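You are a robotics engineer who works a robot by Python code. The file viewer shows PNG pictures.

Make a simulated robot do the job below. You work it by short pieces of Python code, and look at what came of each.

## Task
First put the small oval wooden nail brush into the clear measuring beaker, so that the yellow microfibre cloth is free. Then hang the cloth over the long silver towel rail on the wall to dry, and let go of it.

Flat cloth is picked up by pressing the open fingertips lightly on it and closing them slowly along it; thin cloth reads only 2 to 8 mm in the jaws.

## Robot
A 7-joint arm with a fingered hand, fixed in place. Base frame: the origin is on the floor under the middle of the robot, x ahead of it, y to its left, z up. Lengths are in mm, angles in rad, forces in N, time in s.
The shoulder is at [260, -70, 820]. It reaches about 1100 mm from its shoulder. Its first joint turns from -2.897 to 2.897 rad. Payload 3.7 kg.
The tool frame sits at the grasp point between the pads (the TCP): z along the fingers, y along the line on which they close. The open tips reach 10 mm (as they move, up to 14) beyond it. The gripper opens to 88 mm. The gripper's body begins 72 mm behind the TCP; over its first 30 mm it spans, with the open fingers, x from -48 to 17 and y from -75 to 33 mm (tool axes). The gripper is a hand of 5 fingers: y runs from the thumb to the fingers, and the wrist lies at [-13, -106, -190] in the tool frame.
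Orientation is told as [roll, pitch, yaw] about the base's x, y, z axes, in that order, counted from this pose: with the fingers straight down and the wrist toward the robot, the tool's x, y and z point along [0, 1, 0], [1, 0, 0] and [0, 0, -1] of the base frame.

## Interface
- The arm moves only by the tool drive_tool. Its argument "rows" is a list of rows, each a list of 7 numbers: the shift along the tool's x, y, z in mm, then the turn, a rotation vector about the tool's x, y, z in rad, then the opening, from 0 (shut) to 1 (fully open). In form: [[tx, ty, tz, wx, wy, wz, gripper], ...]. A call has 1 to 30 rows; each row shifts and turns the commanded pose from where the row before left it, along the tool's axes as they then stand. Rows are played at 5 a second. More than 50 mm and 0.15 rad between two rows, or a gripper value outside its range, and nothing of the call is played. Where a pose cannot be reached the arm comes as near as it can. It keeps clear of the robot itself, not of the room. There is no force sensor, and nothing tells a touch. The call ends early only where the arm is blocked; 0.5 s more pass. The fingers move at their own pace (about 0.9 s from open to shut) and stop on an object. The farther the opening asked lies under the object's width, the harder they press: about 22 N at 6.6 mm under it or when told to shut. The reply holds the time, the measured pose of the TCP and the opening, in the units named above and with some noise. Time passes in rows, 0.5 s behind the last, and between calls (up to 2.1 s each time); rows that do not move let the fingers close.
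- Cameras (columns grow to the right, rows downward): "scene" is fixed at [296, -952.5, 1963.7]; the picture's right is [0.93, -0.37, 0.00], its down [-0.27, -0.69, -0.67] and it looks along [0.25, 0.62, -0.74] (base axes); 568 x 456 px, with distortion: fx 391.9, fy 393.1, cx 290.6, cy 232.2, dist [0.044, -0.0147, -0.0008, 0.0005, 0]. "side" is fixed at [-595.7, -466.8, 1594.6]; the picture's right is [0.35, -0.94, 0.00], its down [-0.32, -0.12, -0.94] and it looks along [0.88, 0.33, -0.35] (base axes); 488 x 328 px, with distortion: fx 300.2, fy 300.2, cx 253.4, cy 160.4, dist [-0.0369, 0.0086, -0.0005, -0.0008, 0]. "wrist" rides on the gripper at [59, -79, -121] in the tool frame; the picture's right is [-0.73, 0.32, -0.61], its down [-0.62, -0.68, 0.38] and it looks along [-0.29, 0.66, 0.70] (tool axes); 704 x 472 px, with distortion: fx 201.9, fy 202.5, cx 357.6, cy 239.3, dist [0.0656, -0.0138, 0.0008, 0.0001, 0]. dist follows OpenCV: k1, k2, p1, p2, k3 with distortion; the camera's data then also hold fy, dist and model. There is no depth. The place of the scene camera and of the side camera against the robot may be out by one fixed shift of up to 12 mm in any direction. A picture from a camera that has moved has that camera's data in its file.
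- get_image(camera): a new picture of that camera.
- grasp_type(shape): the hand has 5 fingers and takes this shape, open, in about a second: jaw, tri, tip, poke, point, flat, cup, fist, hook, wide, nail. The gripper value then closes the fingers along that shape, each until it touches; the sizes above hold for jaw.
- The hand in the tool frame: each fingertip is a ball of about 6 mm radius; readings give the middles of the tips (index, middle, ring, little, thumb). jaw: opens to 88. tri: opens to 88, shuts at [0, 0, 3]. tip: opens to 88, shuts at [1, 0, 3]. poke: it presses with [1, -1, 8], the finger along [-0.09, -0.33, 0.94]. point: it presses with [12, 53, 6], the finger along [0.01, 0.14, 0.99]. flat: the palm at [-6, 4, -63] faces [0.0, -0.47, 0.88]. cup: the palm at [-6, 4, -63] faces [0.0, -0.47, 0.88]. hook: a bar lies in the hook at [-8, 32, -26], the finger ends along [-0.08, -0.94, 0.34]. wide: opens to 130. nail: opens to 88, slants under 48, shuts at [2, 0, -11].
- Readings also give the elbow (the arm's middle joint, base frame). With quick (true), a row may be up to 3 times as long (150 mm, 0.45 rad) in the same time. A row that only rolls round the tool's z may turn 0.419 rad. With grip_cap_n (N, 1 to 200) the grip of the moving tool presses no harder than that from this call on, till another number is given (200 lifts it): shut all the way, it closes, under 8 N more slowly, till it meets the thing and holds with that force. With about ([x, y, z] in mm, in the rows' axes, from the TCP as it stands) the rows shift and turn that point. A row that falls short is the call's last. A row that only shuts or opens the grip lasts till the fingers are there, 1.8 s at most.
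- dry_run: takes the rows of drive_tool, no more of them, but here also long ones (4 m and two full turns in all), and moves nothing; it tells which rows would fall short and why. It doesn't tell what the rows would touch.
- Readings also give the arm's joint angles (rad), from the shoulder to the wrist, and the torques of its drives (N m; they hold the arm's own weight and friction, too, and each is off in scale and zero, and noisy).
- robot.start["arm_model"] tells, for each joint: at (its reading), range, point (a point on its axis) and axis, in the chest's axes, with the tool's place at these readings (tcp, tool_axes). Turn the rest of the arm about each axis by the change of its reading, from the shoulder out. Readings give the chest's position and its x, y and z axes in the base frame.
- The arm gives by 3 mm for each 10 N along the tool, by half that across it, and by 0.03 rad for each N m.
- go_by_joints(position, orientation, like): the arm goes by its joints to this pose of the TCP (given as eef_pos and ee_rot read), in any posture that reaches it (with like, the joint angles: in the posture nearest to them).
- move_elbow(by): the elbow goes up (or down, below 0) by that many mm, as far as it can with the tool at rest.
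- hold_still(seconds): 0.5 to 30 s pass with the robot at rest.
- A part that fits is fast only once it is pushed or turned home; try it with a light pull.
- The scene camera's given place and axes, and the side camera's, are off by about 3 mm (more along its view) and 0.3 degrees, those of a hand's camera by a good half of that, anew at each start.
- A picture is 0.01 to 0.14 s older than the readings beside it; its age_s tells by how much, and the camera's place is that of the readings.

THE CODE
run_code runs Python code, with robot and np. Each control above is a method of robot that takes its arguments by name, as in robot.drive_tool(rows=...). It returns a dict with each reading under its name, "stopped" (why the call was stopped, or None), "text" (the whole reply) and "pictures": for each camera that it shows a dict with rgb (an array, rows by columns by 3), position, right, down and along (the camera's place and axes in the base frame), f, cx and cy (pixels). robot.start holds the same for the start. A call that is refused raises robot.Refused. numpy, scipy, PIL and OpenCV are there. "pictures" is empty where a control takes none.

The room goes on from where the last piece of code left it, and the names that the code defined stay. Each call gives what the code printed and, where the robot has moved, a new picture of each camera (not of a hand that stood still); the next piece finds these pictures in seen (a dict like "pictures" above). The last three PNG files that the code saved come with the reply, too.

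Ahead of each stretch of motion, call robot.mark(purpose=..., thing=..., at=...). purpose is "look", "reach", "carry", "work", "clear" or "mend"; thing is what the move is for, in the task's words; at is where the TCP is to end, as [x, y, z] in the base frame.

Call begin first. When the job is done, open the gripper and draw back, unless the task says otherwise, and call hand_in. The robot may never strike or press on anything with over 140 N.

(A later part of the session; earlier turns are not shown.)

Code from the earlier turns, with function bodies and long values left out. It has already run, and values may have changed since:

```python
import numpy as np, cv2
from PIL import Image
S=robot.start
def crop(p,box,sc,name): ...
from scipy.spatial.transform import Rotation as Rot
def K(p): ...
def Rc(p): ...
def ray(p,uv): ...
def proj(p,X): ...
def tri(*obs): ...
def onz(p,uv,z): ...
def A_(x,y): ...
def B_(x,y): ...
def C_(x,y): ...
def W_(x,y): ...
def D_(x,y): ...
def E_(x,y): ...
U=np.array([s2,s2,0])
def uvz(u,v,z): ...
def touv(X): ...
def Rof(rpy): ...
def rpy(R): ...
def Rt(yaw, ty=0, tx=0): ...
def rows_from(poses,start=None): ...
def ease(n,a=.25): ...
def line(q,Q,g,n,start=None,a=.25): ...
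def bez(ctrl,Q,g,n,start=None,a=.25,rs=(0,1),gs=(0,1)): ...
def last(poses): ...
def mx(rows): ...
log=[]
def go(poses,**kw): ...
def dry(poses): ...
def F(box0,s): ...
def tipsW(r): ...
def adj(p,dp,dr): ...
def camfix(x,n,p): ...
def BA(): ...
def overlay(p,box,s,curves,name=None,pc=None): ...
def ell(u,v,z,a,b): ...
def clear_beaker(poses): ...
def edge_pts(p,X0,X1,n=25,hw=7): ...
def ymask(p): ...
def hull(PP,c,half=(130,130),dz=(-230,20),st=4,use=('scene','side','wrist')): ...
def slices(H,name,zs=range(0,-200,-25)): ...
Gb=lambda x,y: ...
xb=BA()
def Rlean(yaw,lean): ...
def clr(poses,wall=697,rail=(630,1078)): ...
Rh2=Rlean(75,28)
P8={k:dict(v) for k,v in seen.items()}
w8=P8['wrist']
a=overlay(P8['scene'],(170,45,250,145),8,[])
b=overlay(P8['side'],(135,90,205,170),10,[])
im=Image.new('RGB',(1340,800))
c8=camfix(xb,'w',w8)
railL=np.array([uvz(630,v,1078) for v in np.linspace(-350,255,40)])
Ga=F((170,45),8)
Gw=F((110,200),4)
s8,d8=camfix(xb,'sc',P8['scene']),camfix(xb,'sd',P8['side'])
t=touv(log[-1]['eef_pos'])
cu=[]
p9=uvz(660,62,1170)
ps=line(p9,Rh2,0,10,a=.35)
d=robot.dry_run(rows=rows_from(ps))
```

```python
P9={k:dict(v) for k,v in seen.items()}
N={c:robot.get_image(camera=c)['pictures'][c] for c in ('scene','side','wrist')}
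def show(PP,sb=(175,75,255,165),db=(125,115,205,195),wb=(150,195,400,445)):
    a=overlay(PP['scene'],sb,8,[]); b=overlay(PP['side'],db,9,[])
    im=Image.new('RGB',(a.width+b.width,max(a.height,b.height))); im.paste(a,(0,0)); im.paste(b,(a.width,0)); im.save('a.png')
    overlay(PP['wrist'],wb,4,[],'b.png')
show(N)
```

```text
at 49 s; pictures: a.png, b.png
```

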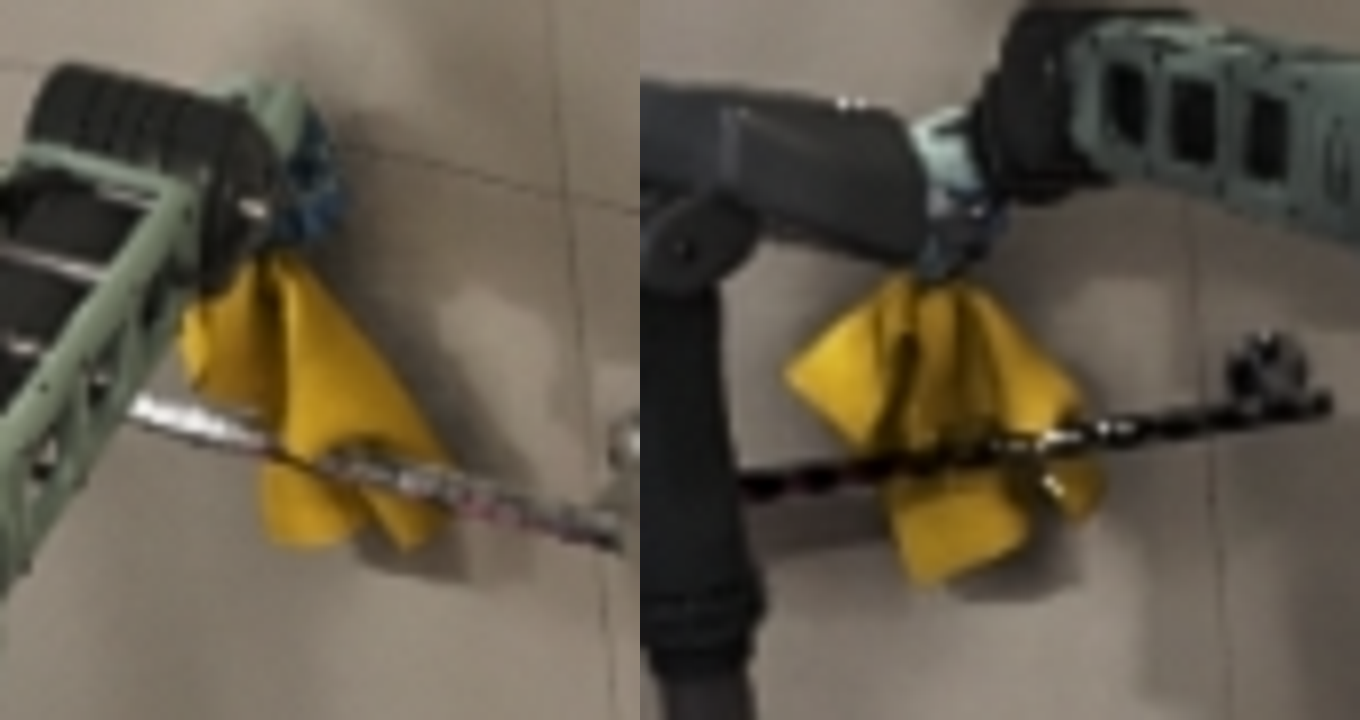

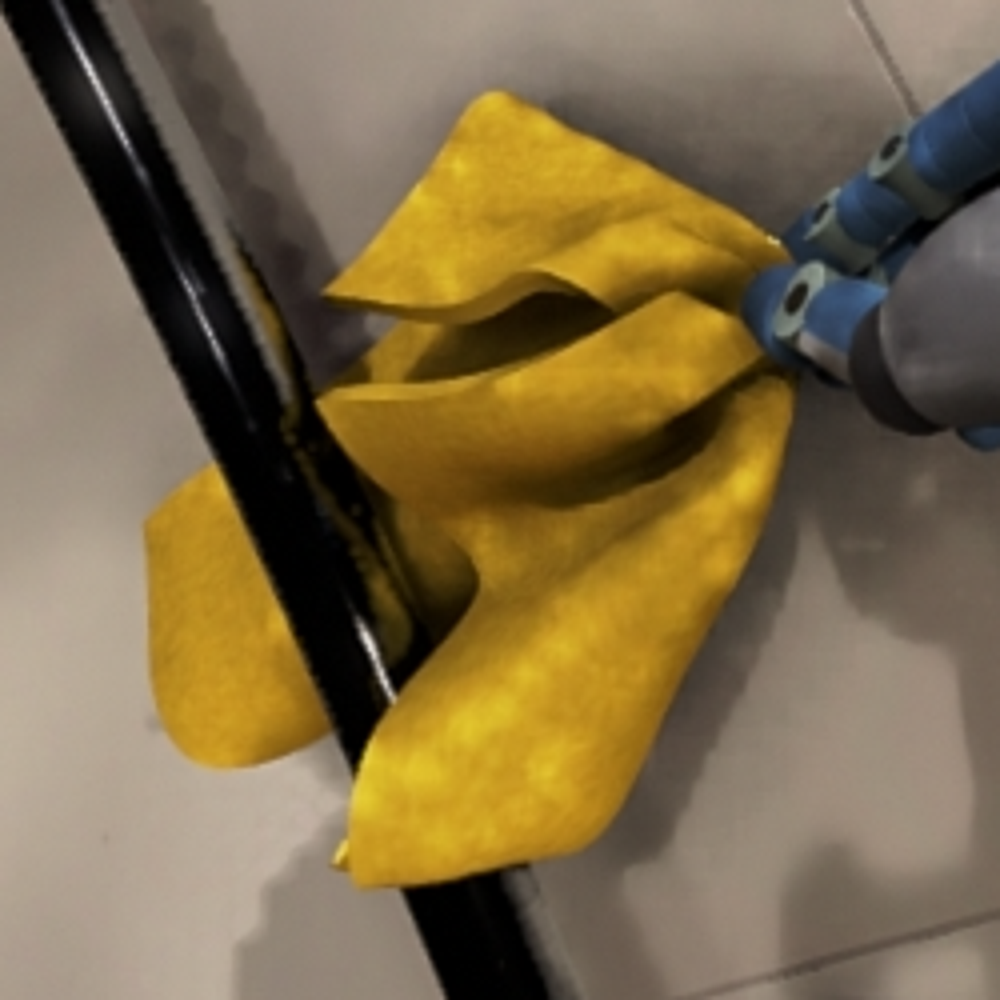

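```python
AM=S['arm_model']
def fk(q):
    p=np.array(AM['tcp'],float); R=np.array(AM['tool_axes'],float).T
    for i in range(6,-1,-1):
        Q=Rot.from_rotvec(np.array(AM['axis'][i])/np.linalg.norm(AM['axis'][i])*(q[i]-AM['at'][i])).as_matrix(); o=np.array(AM['point'][i]); p=o+Q@(p-o); R=Q@R
    return p+np.array(S['chest position']),R
def ik(q,p,R):
    q=np.array(q,float)
    for it in range(30):
        p0,Rq=fk(q); e=np.r_[(p-p0)/300,Rot.from_matrix(R@Rq.T).as_rotvec()]
        if np.linalg.norm(e)<1e-4: break
        J=np.zeros((6,7))
        for i in range(7):
            dq=q.copy();dq[i]+=1e-4;p1,R1=fk(dq);J[:,i]=np.r_[(p1-p0)/300,Rot.from_matrix(R1@Rq.T).as_rotvec()]/1e-4
        q+=J.T@np.linalg.solve(J@J.T+1e-4*np.eye(6),e)
    return q
print(fk(log[-1]['joint angles'])[0],log[-1]['eef_pos'])
from scipy.interpolate import CubicSpline
def spline(keys,n,a=.3):
    # keys: (u,v,z,yaw,lean,g)
    Kk=np.array(keys,float); L=np.r_[0,np.cumsum(np.linalg.norm(np.diff(Kk[:,:3],axis=0),axis=1))]; cs=CubicSpline(L/L[-1],Kk,bc_type='natural')
    out=[]
    for s in ease(n,a):
        k=cs(s); out.append((uvz(*k[:3]),Rlean(k[3],k[4]),float(np.clip(k[5],0,1))))
    return out
keys=[(660,62,1170,75,28,0),(628,62,1168,75,25,0),(603,62,1140,72,21,0),(577,62,1110,68,17,0),(567,62,1085,65,14,0)]
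ps=spline(keys,13)
rest=spline([keys[-1],(567,62,1068,62,13,0),(570,62,1052,60,12,0)],4)
print(clr(ps),clr(rest))
q=log[-1]['joint angles']
for p,R,g in ps+rest:
    q=ik(q,p,R); print(touv(p),q.round(2))
print(robot.dry_run(rows=rows_from(ps+rest))['text'])
```

```text
[ 508.23861565  422.7822873  1171.29226137] [508.8, 422.0, 1169.4]
('wall', np.float64(12.4), 'rail', np.float64(33.9)) ('wall', np.float64(90.8), 'rail', np.float64(17.6))
[ 656.    62.  1170.4] [-0.92 -0.18  0.13  1.82  0.22  0.42 -0.48]
[ 648.3   62.  1171. ] [-0.92 -0.19  0.13  1.83  0.22  0.44 -0.48]
[ 637.6   62.  1170.7] [-0.91 -0.21  0.14  1.84  0.21  0.46 -0.47]
[ 625.8   62.  1166.8] [-0.91 -0.23  0.15  1.85  0.21  0.48 -0.44]
[ 616.5   62.  1158.1] [-0.89 -0.24  0.16  1.88  0.2   0.49 -0.41]
[ 608.2   62.  1146.9] [-0.88 -0.26  0.18  1.91  0.18  0.5  -0.37]
[ 599.5   62.  1135.9] [-0.86 -0.27  0.2   1.93  0.17  0.5  -0.33]
[ 590.2   62.  1126. ] [-0.84 -0.29  0.22  1.96  0.16  0.51 -0.29]
[ 581.4   62.  1116.2] [-0.82 -0.3   0.24  1.99  0.15  0.51 -0.24]
[ 574.4   62.  1105.3] [-0.8  -0.31  0.26  2.01  0.14  0.52 -0.2 ]
[ 570.4   62.  1095.5] [-0.79 -0.31  0.28  2.03  0.13  0.52 -0.17]
[ 568.1   62.  1088.6] [-0.78 -0.31  0.3   2.04  0.12  0.52 -0.15]
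[ 567.   62. 1085.] [-0.77 -0.31  0.3   2.05  0.12  0.52 -0.14]
[ 566.8   62.  1079. ] [-0.75 -0.31  0.32  2.06  0.1   0.51 -0.11]
[ 567.    62.  1068.4] [-0.72 -0.31  0.35  2.08  0.08  0.5  -0.05]
[ 568.7   62.  1057.9] [-0.69 -0.3   0.38  2.09  0.07  0.48 -0.01]
[ 570.   62. 1052.] [-0.68 -0.3   0.4   2.1   0.06  0.48  0.01]
every row is in reach
fingertips at the last pose, as now bent (base frame): [[449.0, 374.0, 1049.0], [454.0, 356.0, 1051.0], [466.0, 348.0, 1052.0], [476.0, 341.0, 1064.0], [441.0, 365.0, 1052.0]]
at 49 s; pictures: scene, wrist, side
```

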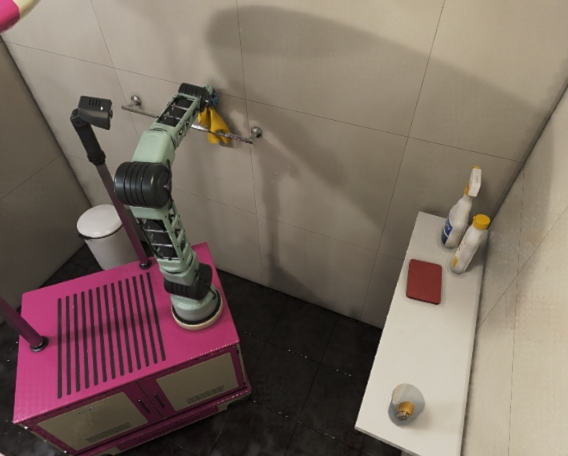

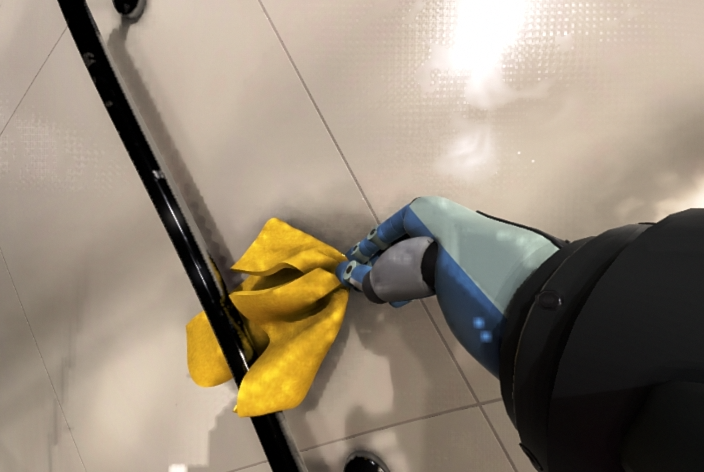

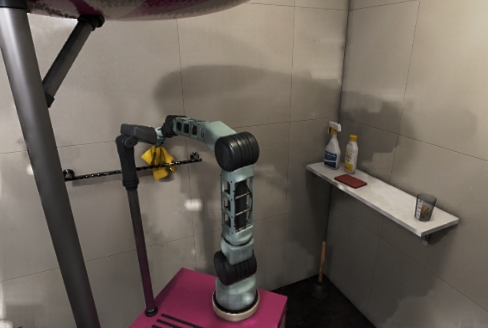

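```python
keys=[(660,62,1170,75,28,0),(630,62,1167,75,25,0),(610,62,1138,74,22,0),(586,62,1110,72,18,0)]
ps=spline(keys,11); print(clr(ps))
robot.mark(purpose="carry",thing="yellow microfibre cloth",at=list(map(float,uvz(572,62,1055).round())))
r=go(ps)
N={c:robot.get_image(camera=c)['pictures'][c] for c in ('scene','side','wrist')}
show(N,sb=(170,85,250,175),wb=(170,150,440,440))
```

```text
('wall', np.float64(12.3), 'rail', np.float64(28.8))
rows (11, np.float64(12.6), np.float64(0.024))
clock: 51.3
eef_pos: [455.5, 369.5, 1109.2]
ee_rot: [-0.147, -0.279, 1.274]
width: 0.0
shape: jaw
fingertips: [[4.9, 14.6, 5.5], [-8.9, -0.4, 0.7], [-23.2, 0.1, 1.1], [-35.8, 1.5, -10.2], [8.1, 1.4, 0.1]]
joint angles: [-0.901, -0.286, 0.183, 1.991, 0.155, 0.501, -0.302]
joint torques: [0.46, -4.89, -0.47, -9.6, 0.08, -0.41, 0.06]
elbow: [196.5, -138.4, 1279.6]
joints allow a turn about the tool's z of: [0.873, -2.967]
chest position: [259.4, -0.5, 819.3]
chest axes: [[1.0, 0.0, -0.0007], [0.0, 1.0, 0.0001], [0.0007, -0.0001, 1.0]]
uvz [ 583.4   60.8 1109.2] err [-2.7 -1.  -0.8] rot err [ 0.    -0.001  0.003]
at 52 s; pictures: scene, wrist, side, a.png, b.png
```

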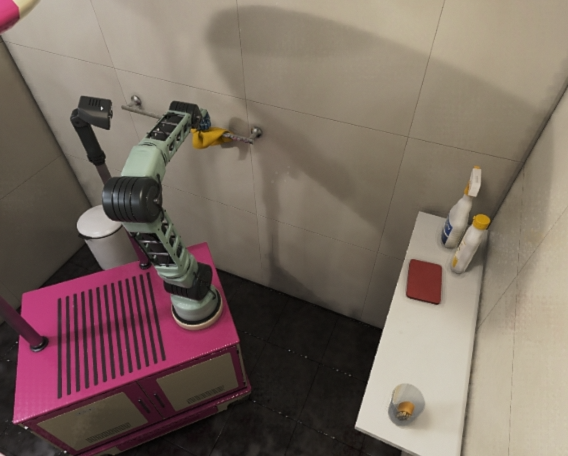

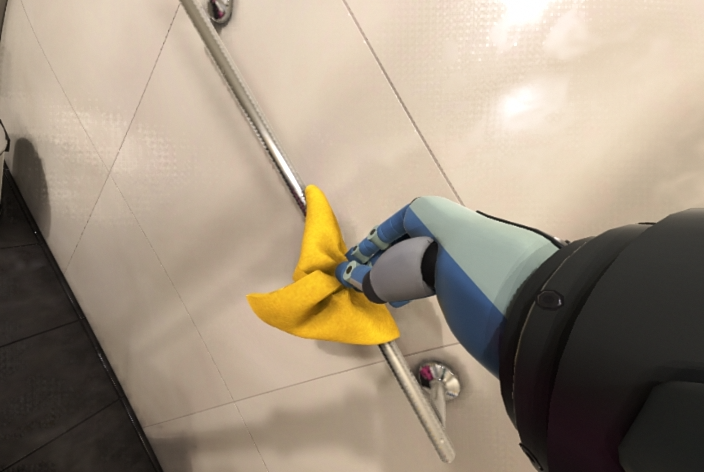

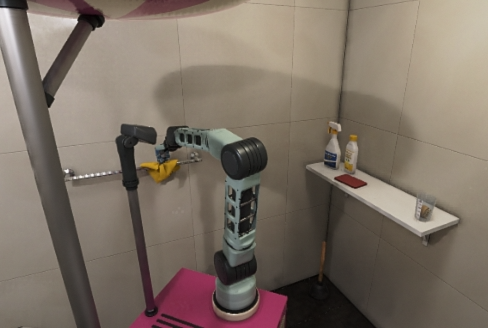

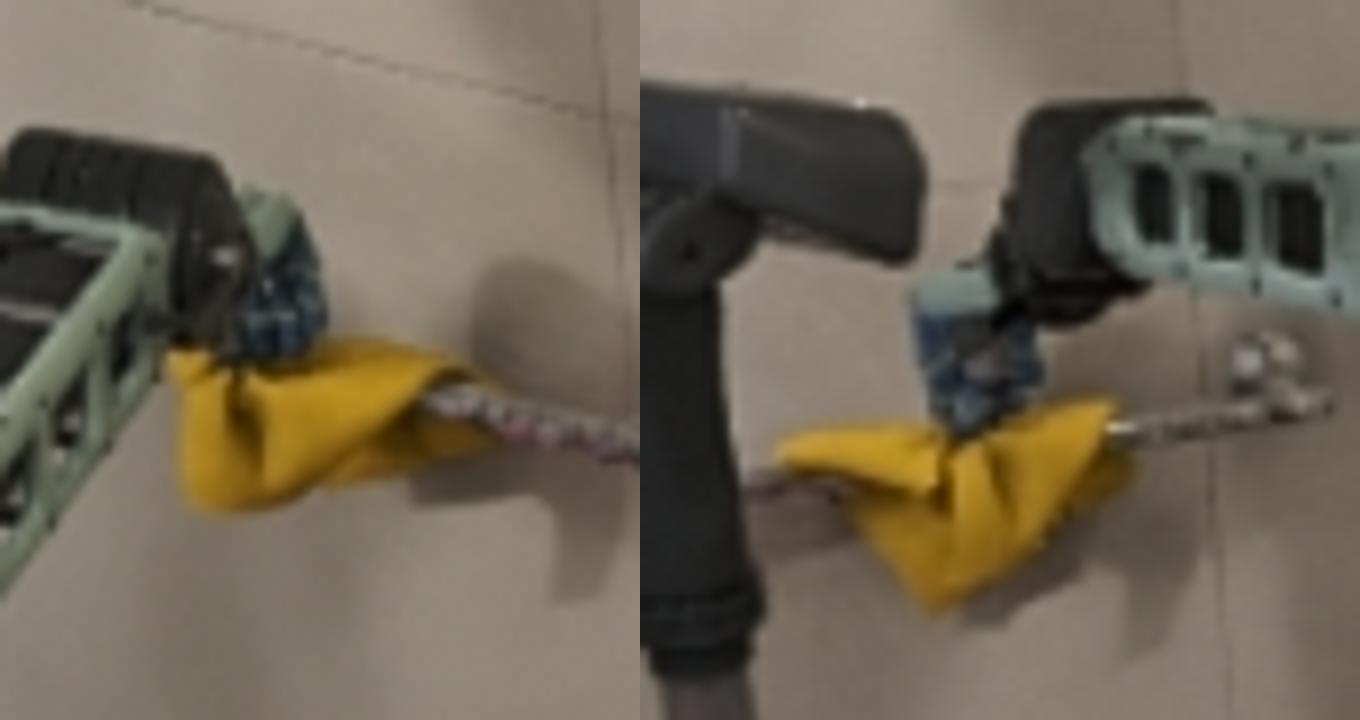

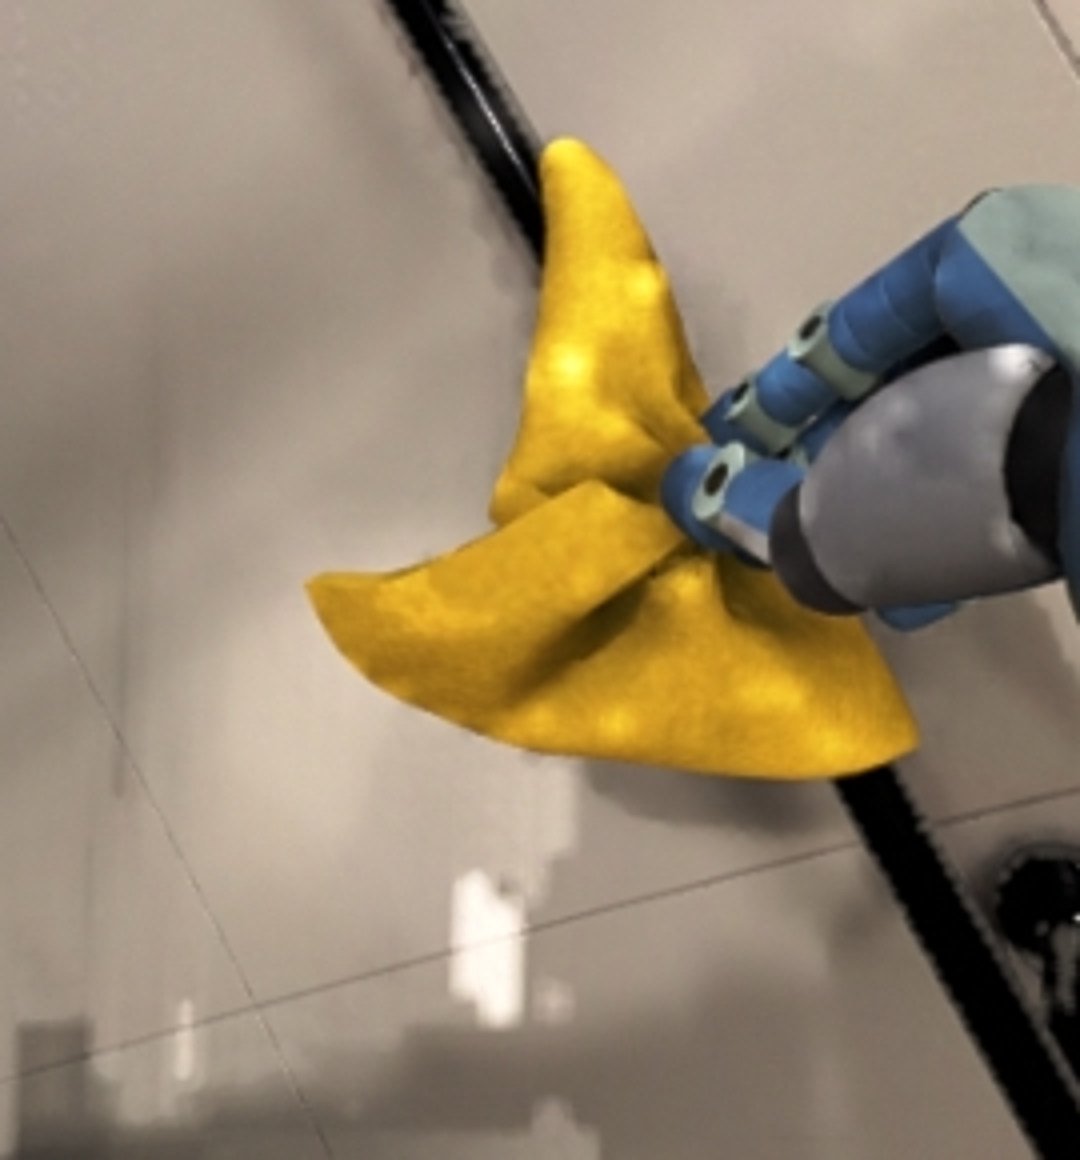

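```python
P10={k:dict(v) for k,v in seen.items()}
def onu(p,uv,u):
    o,d=ray(p,uv); return touv(o+d*(u-o@U)/(d@U))
s9,d9,c9=camfix(xb,'sc',P10['scene']),camfix(xb,'sd',P10['side']),camfix(xb,'w',P10['wrist'])
Ga=F((170,85),8); Gb1=F((125,115),9); Gb=lambda x,y:Gb1(x-640,y); Gw=F((170,150),4)
for n,o in [('R front corner',[(s9,Ga(195,505)),(d9,Gb(935,615)),(c9,Gw(307,583))]),('R at rail',[(s9,Ga(450,365)),(d9,Gb(1112,403)),(c9,Gw(917,742))]),('L tip',[(d9,Gb(778,452)),(c9,Gw(560,140))]),('R far',[(s9,Ga(503,442)),(d9,Gb(1135,470))])]:
    X,e=tri(*o); print(n,touv(X),e)
for u in (645,670,690): print(u,onu(s9,Ga(330,488),u),onu(s9,Ga(410,470),u),onu(s9,Ga(503,442),u),onu(d9,Gb(1135,470),u),onu(d9,Gb(850,510),u))
def stack(cam,n=5):
    L=[robot.get_image(camera=cam)['pictures'][cam] for i in range(n)]
    p=dict(L[0]); p['rgb']=np.median([l['rgb'] for l in L],axis=0).astype(np.uint8); return p
railL=np.array([uvz(630,v,1078) for v in np.linspace(-350,255,40)])
a=overlay(P10['scene'],(180,112,245,160),18,[(railL,'blue')],'a.png',pc=s9)
a=overlay(P10['side'],(132,145,192,192),18,[(railL,'blue')],'b.png',pc=d9)
a=overlay(P10['wrist'],(235,170,415,360),6,[(railL,'blue')],'c.png',pc=c9)
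```

```text
R front corner [ 563.4   27.2 1022.9] [5.8, 4.9, 3.1]
R at rail [ 634.8  137.2 1092.5] [1.8, 0.8, 1.3]
L tip [ 622.8  -33.9 1095. ] [0.1, 0.1]
R far [ 653.2  149.5 1043.9] [0.9, 0.9]
645 [645.   46.9 991.7] [ 645.    97.8 1017.1] [ 645.   155.1 1049.6] [ 645.   147.7 1047.9] [ 645.    -1.6 1049.4]
670 [670.   28.1 969.9] [670.   80.1 995.9] [ 670.   138.7 1029.1] [ 670.   152.  1038.3] [6.7000e+02 1.0000e-01 1.0398e+03]
690 [690.   13.  952.4] [690.   66.  978.9] [ 690.   125.6 1012.7] [ 690.   155.4 1030.6] [ 690.     1.4 1032.1]
at 52 s; pictures: a.png, b.png, c.png
```

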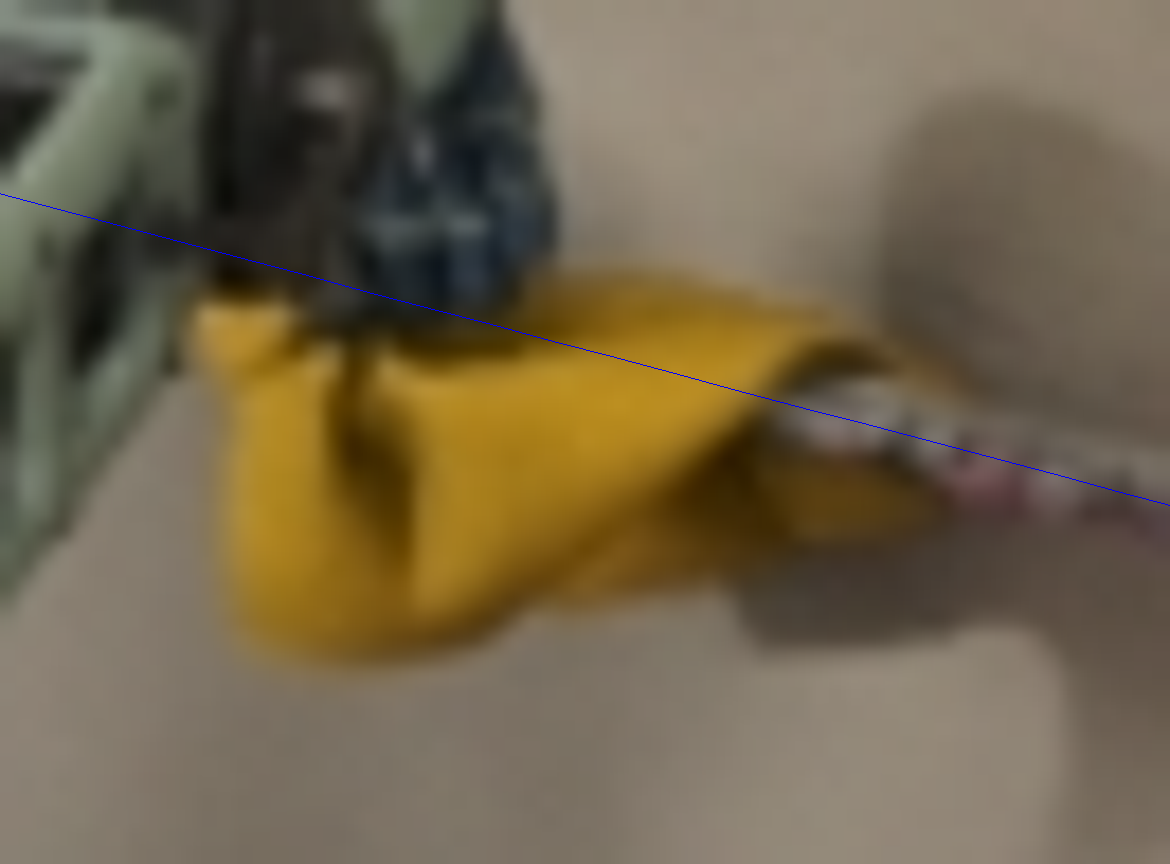

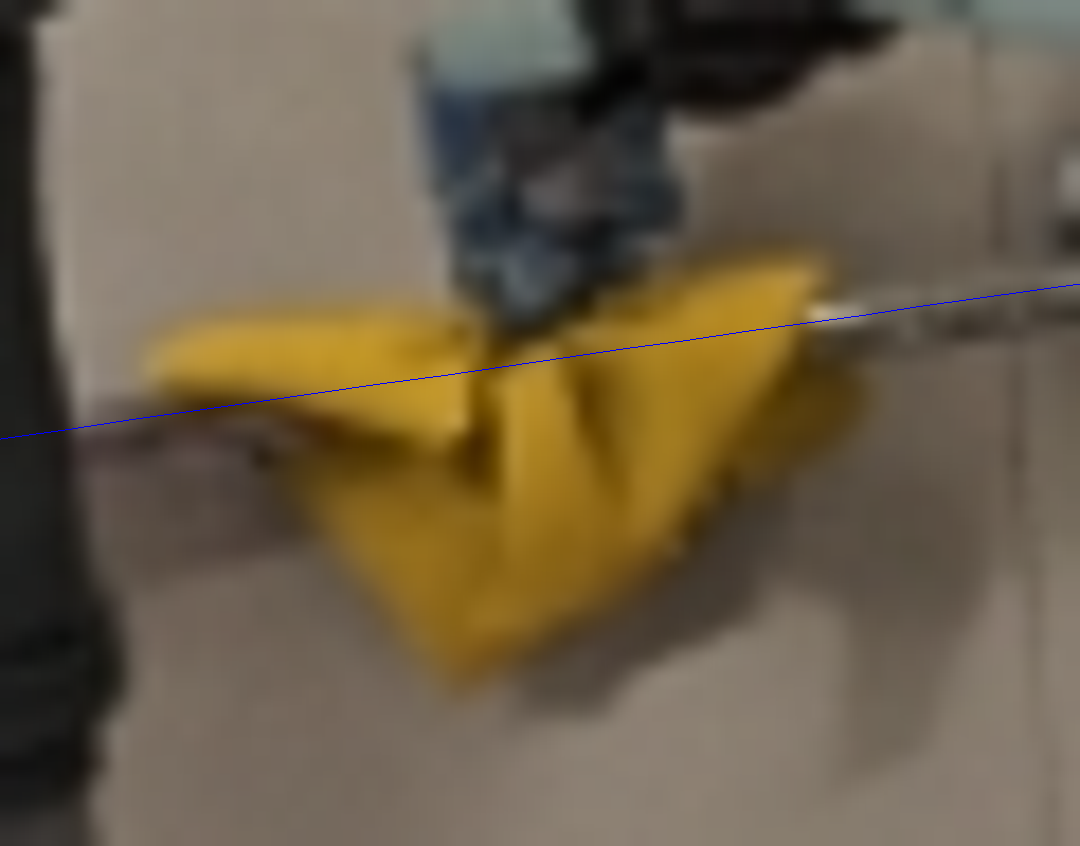

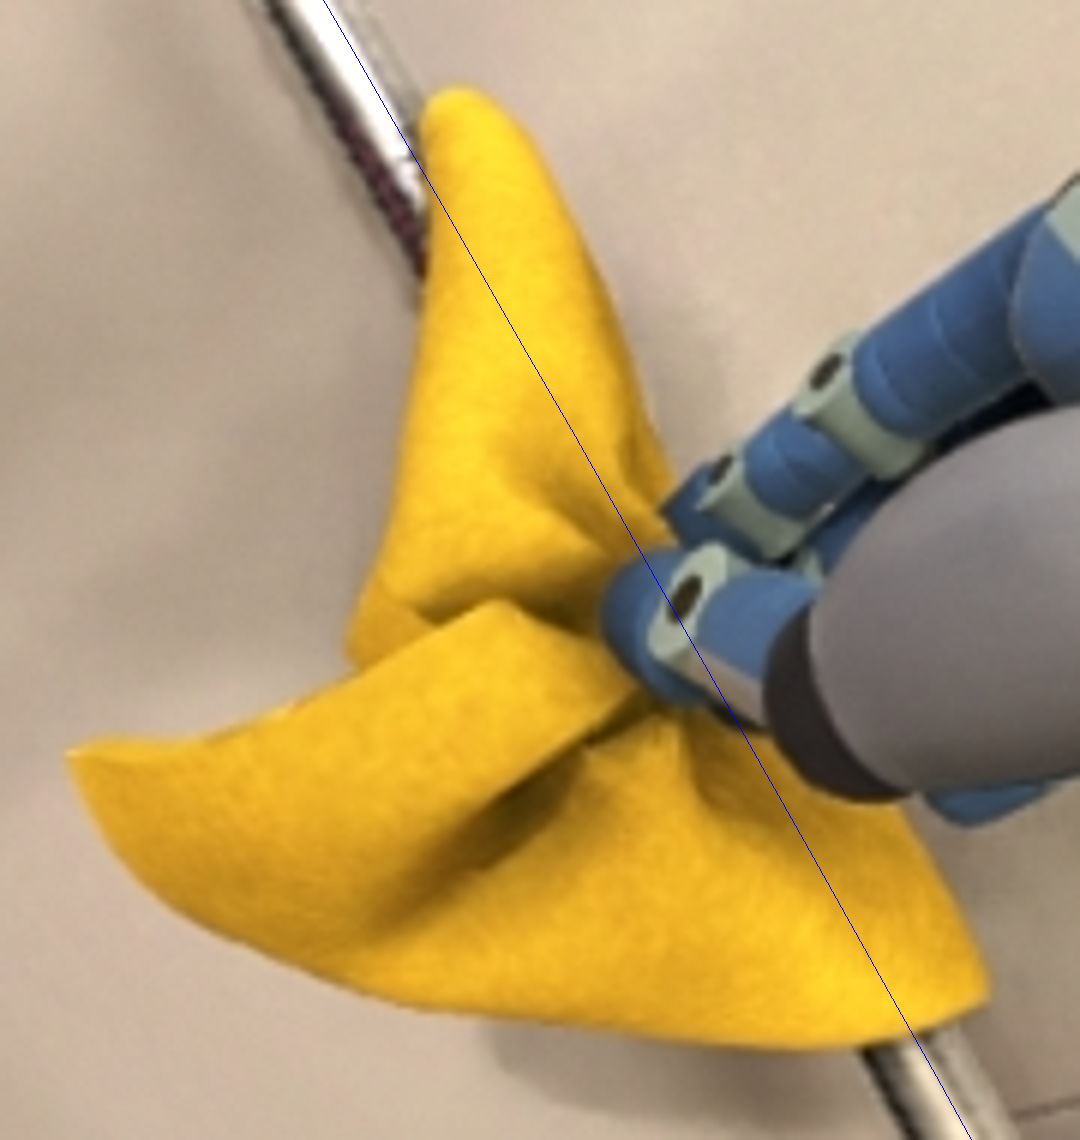

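```python
keys=[(586,62,1110,72,18,0),(572,72,1082,71,16,0),(574,84,1048,68,15,0)]
ps=spline(keys,8,a=.35); print(clr(ps))
d=robot.dry_run(rows=rows_from(ps)); print(d['text'])
robot.mark(purpose="carry",thing="yellow microfibre cloth",at=list(map(float,ps[-1][0].round())))
if 'every row is in reach' in d['text']: r=go(ps)
N={c:robot.get_image(camera=c)['pictures'][c] for c in ('scene','side','wrist')}
show(N,sb=(170,95,250,185),db=(125,125,205,205),wb=(170,120,470,420))
```

```text
('wall', np.float64(77.2), 'rail', np.float64(13.3))
every row is in reach
fingertips at the last pose, as now bent (base frame): [[465.0, 362.0, 1046.0], [472.0, 343.0, 1048.0], [485.0, 338.0, 1049.0], [496.0, 333.0, 1062.0], [458.0, 351.0, 1048.0]]
rows (8, np.float64(11.6), np.float64(0.018))
clock: 56.3
eef_pos: [461.8, 347.2, 1047.8]
ee_rot: [-0.105, -0.24, 1.201]
width: 0.0
shape: jaw
fingertips: [[4.9, 14.6, 5.5], [-8.9, -0.4, 0.7], [-23.2, 0.1, 1.1], [-35.8, 1.5, -10.2], [8.1, 1.4, 0.1]]
joint angles: [-0.881, -0.298, 0.168, 2.136, 0.176, 0.412, -0.288]
joint torques: [0.49, -4.66, -0.18, -9.41, 0.08, -0.51, 0.08]
elbow: [192.6, -142.0, 1276.7]
joints allow a turn about the tool's z of: [1.222, -2.967]
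chest position: [259.4, -0.5, 819.3]
chest axes: [[1.0, 0.0, -0.0007], [0.0, 1.0, 0.0001], [0.0007, -0.0001, 1.0]]
uvz [ 572.    81.  1047.8] err [-3.5  0.7 -0.2] rot err [ 0.    -0.    -0.002]
at 57 s; pictures: scene, wrist, side, a.png, b.png
```

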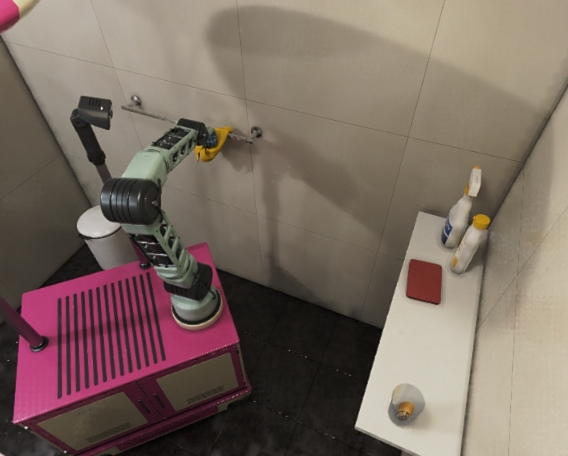

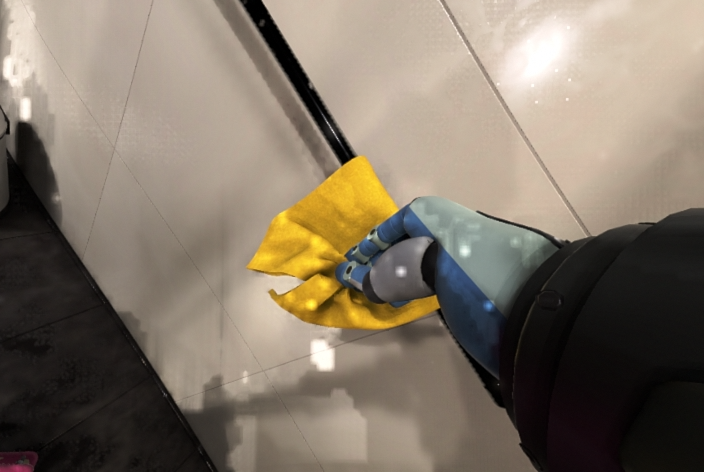

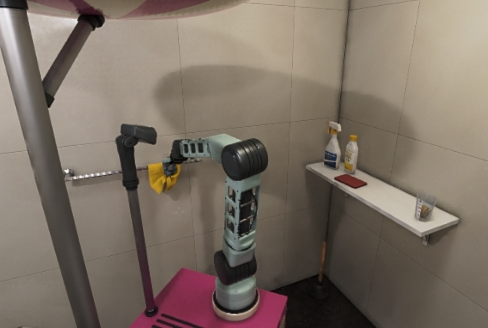

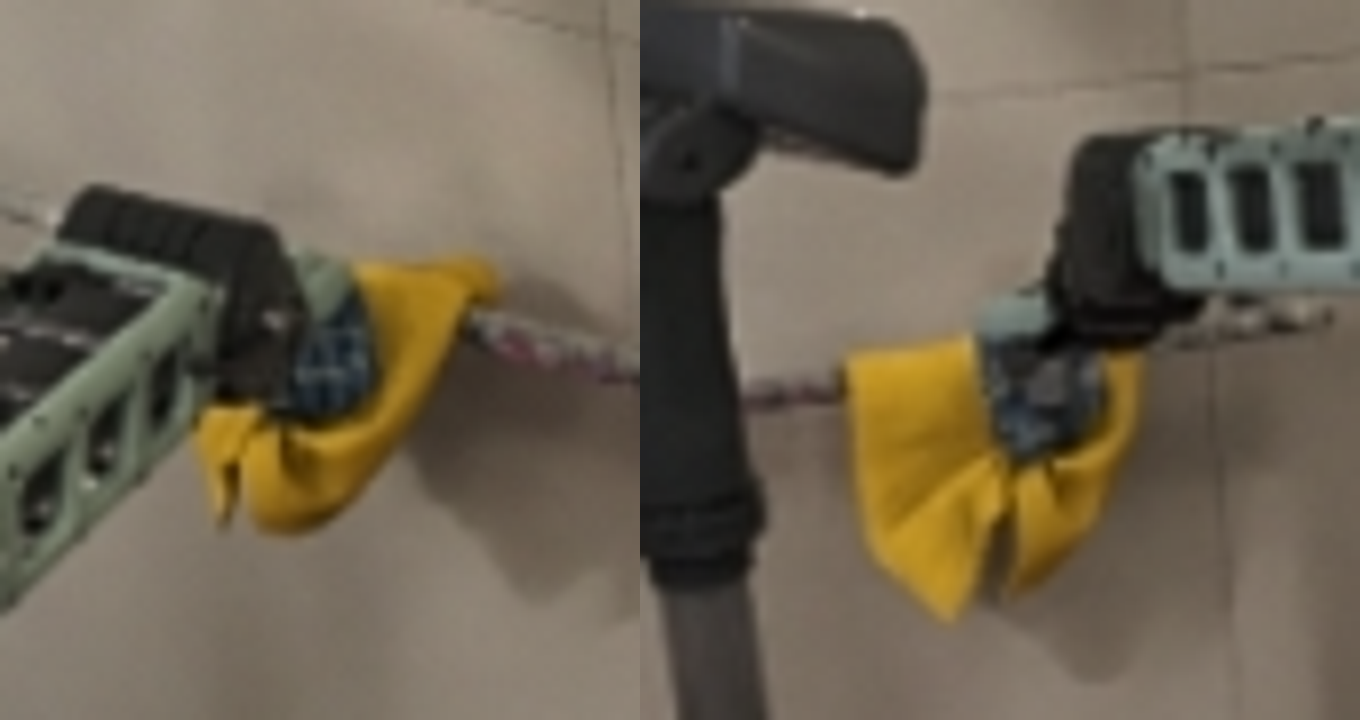

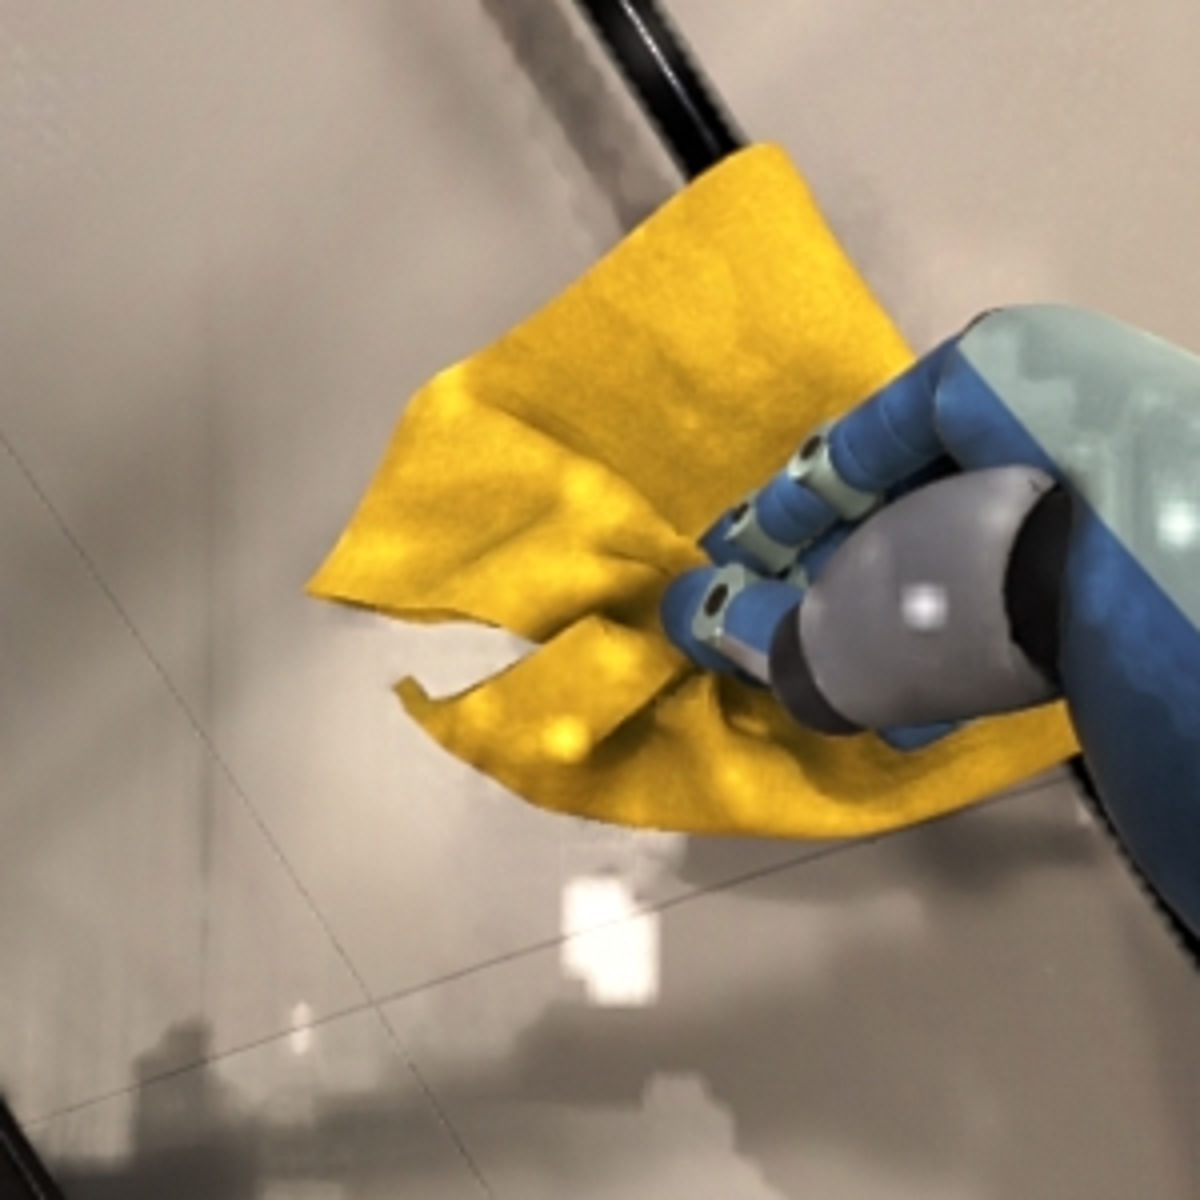

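```python
P11={k:dict(v) for k,v in seen.items()}
s9,d9,c9=camfix(xb,'sc',P11['scene']),camfix(xb,'sd',P11['side']),camfix(xb,'w',P11['wrist'])
Ga=F((170,95),8); Gb1=F((125,125),9); Gb=lambda x,y:Gb1(x-640,y); Gw=F((170,120),4)
res={}
for n,o in [('L corner',[(s9,Ga(222,527)),(d9,Gb(950,622)),(c9,Gw(307,593))]),('L knee',[(d9,Gb(868,545)),(c9,Gw(420,390))]),('L rail',[(d9,Gb(848,355)),(c9,Gw(770,143))]),('R corner',[(d9,Gb(1003,598)),(c9,Gw(395,688))]),('R rail',[(s9,Ga(467,285)),(d9,Gb(1143,350))]),('R mid',[(s9,Ga(385,465)),(d9,Gb(1108,497))])]:
    X,e=tri(*o); res[n]=X; print(n,touv(X),e)
print('left edge front length',np.linalg.norm(res['L corner']-res['L knee'])+np.linalg.norm(res['L knee']-res['L rail']))
print('right',np.linalg.norm(res['R corner']-res['R mid'])+np.linalg.norm(res['R mid']-res['R rail']))
for u in (650,670,690): print(u,onu(s9,Ga(500,290),u),onu(s9,Ga(480,255),u))
a=overlay(stack('scene'),(185,115,245,170),18,[(railL,'blue')],'a.png',pc=s9)
a=overlay(stack('side'),(137,150,197,200),18,[(railL,'blue')],'b.png',pc=d9)
```

```text
L corner [562.6  28.1 964.9] [3.0, 1.9, 1.3]
L knee [592.2  -2.1 998. ] [2.9, 2.9]
L rail [6.2730e+02 1.0000e-01 1.0904e+03] [1.2, 1.2]
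R corner [561.9  56.4 971.4] [0.3, 0.3]
R rail [ 639.2  146.3 1079.3] [12.9, 12.9]
R mid [ 588.5  116.3 1010.3] [4.0, 4.0]
left edge front length 152.59455266025603
right 166.91090039460875
650 [ 650.   155.5 1087.5] [ 650.   146.8 1104.5]
670 [ 670.   142.5 1071.8] [ 670.   133.6 1089.2]
690 [ 690.   129.5 1056.2] [ 690.   120.5 1073.9]
at 57 s; pictures: a.png, b.png
```

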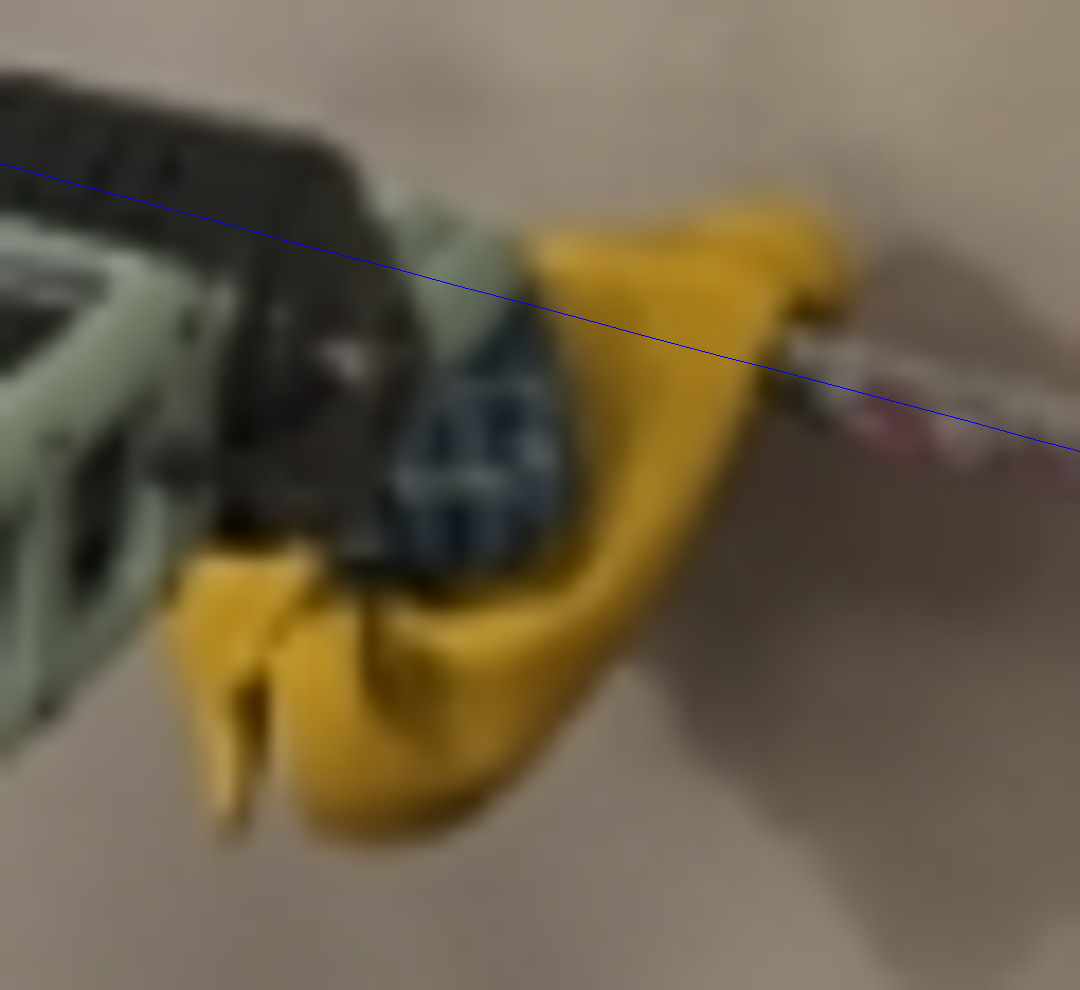

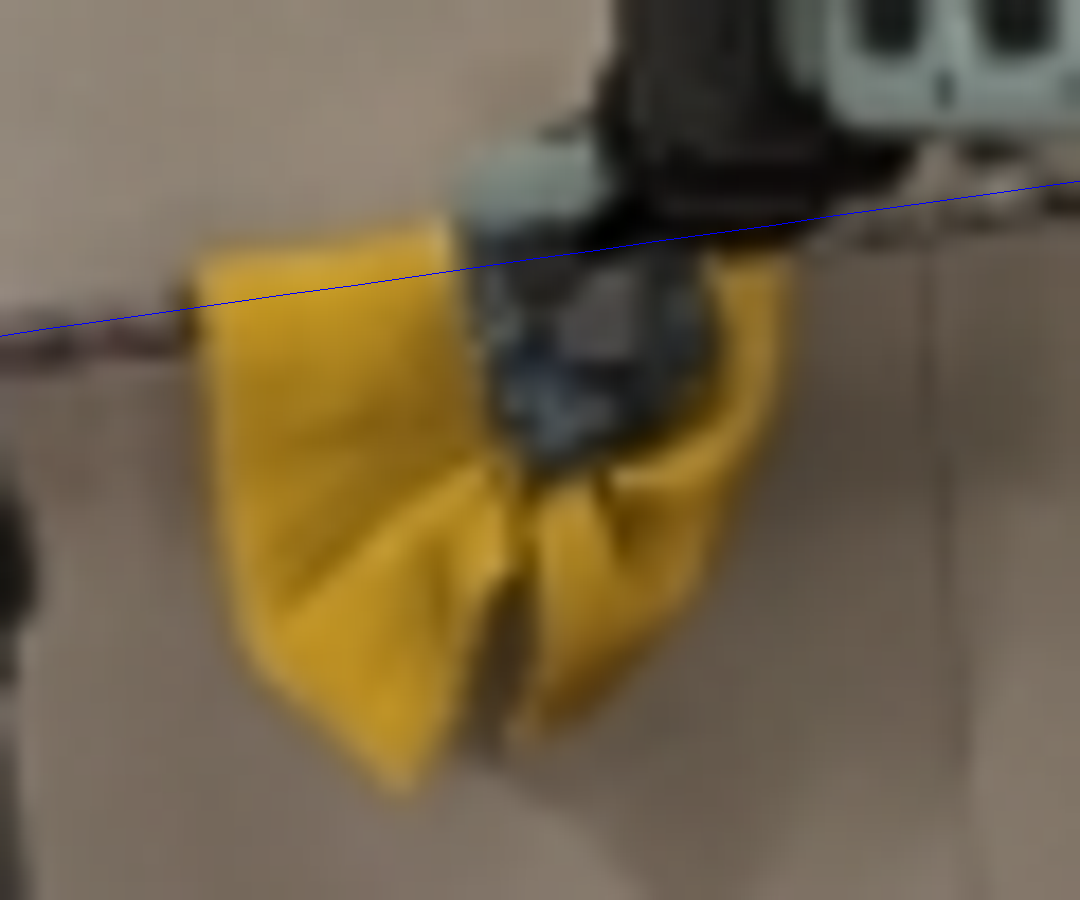

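```python
keys=[(574,84,1048,68,15,0),(568,81,1085,69,16,0),(580,79,1122,70,19,0),(612,77,1146,71,23,0),(644,76,1143,72,26,0),(653,76,1116,72,26,0)]
ps=spline(keys,17,a=.25); print(clr(ps))
d=robot.dry_run(rows=rows_from(ps)); print(d['text'])
robot.mark(purpose="mend",thing="yellow microfibre cloth",at=list(map(float,ps[-1][0].round())))
if 'every row is in reach' in d['text']: r=go(ps)
N={c:robot.get_image(camera=c)['pictures'][c] for c in ('scene','side','wrist')}
show(N,sb=(170,85,250,175),db=(125,120,205,200),wb=(170,150,470,450))
```

```text
('wall', np.float64(15.0), 'rail', np.float64(15.3))
every row is in reach
fingertips at the last pose, as now bent (base frame): [[514.0, 424.0, 1116.0], [523.0, 405.0, 1117.0], [535.0, 401.0, 1120.0], [544.0, 395.0, 1133.0], [508.0, 412.0, 1115.0]]
rows (17, np.float64(14.0), np.float64(0.025))
clock: 60.6
eef_pos: [515.3, 408.1, 1116.5]
ee_rot: [-0.218, -0.403, 1.303]
width: 0.0
shape: jaw
fingertips: [[4.9, 14.6, 5.5], [-8.9, -0.4, 0.7], [-23.2, 0.1, 1.1], [-35.8, 1.5, -10.2], [6.7, 3.5, -0.6]]
joint angles: [-0.944, -0.19, 0.094, 1.951, 0.22, 0.318, -0.457]
joint torques: [0.12, -8.28, 0.1, -9.71, 0.15, -0.63, 0.04]
elbow: [230.6, -105.1, 1286.5]
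joints allow a turn about the tool's z of: [0.0, -2.793]
chest position: [259.4, -0.4, 819.3]
chest axes: [[1.0, 0.0, -0.0008], [0.0, 1.0, 0.0], [0.0008, 0.0, 1.0]]
uvz [ 652.9   75.8 1116.5] err [-0.2  0.1  0.5] rot err [-0.002  0.001 -0.001]
at 62 s; pictures: scene, wrist, side, a.png, b.png
```

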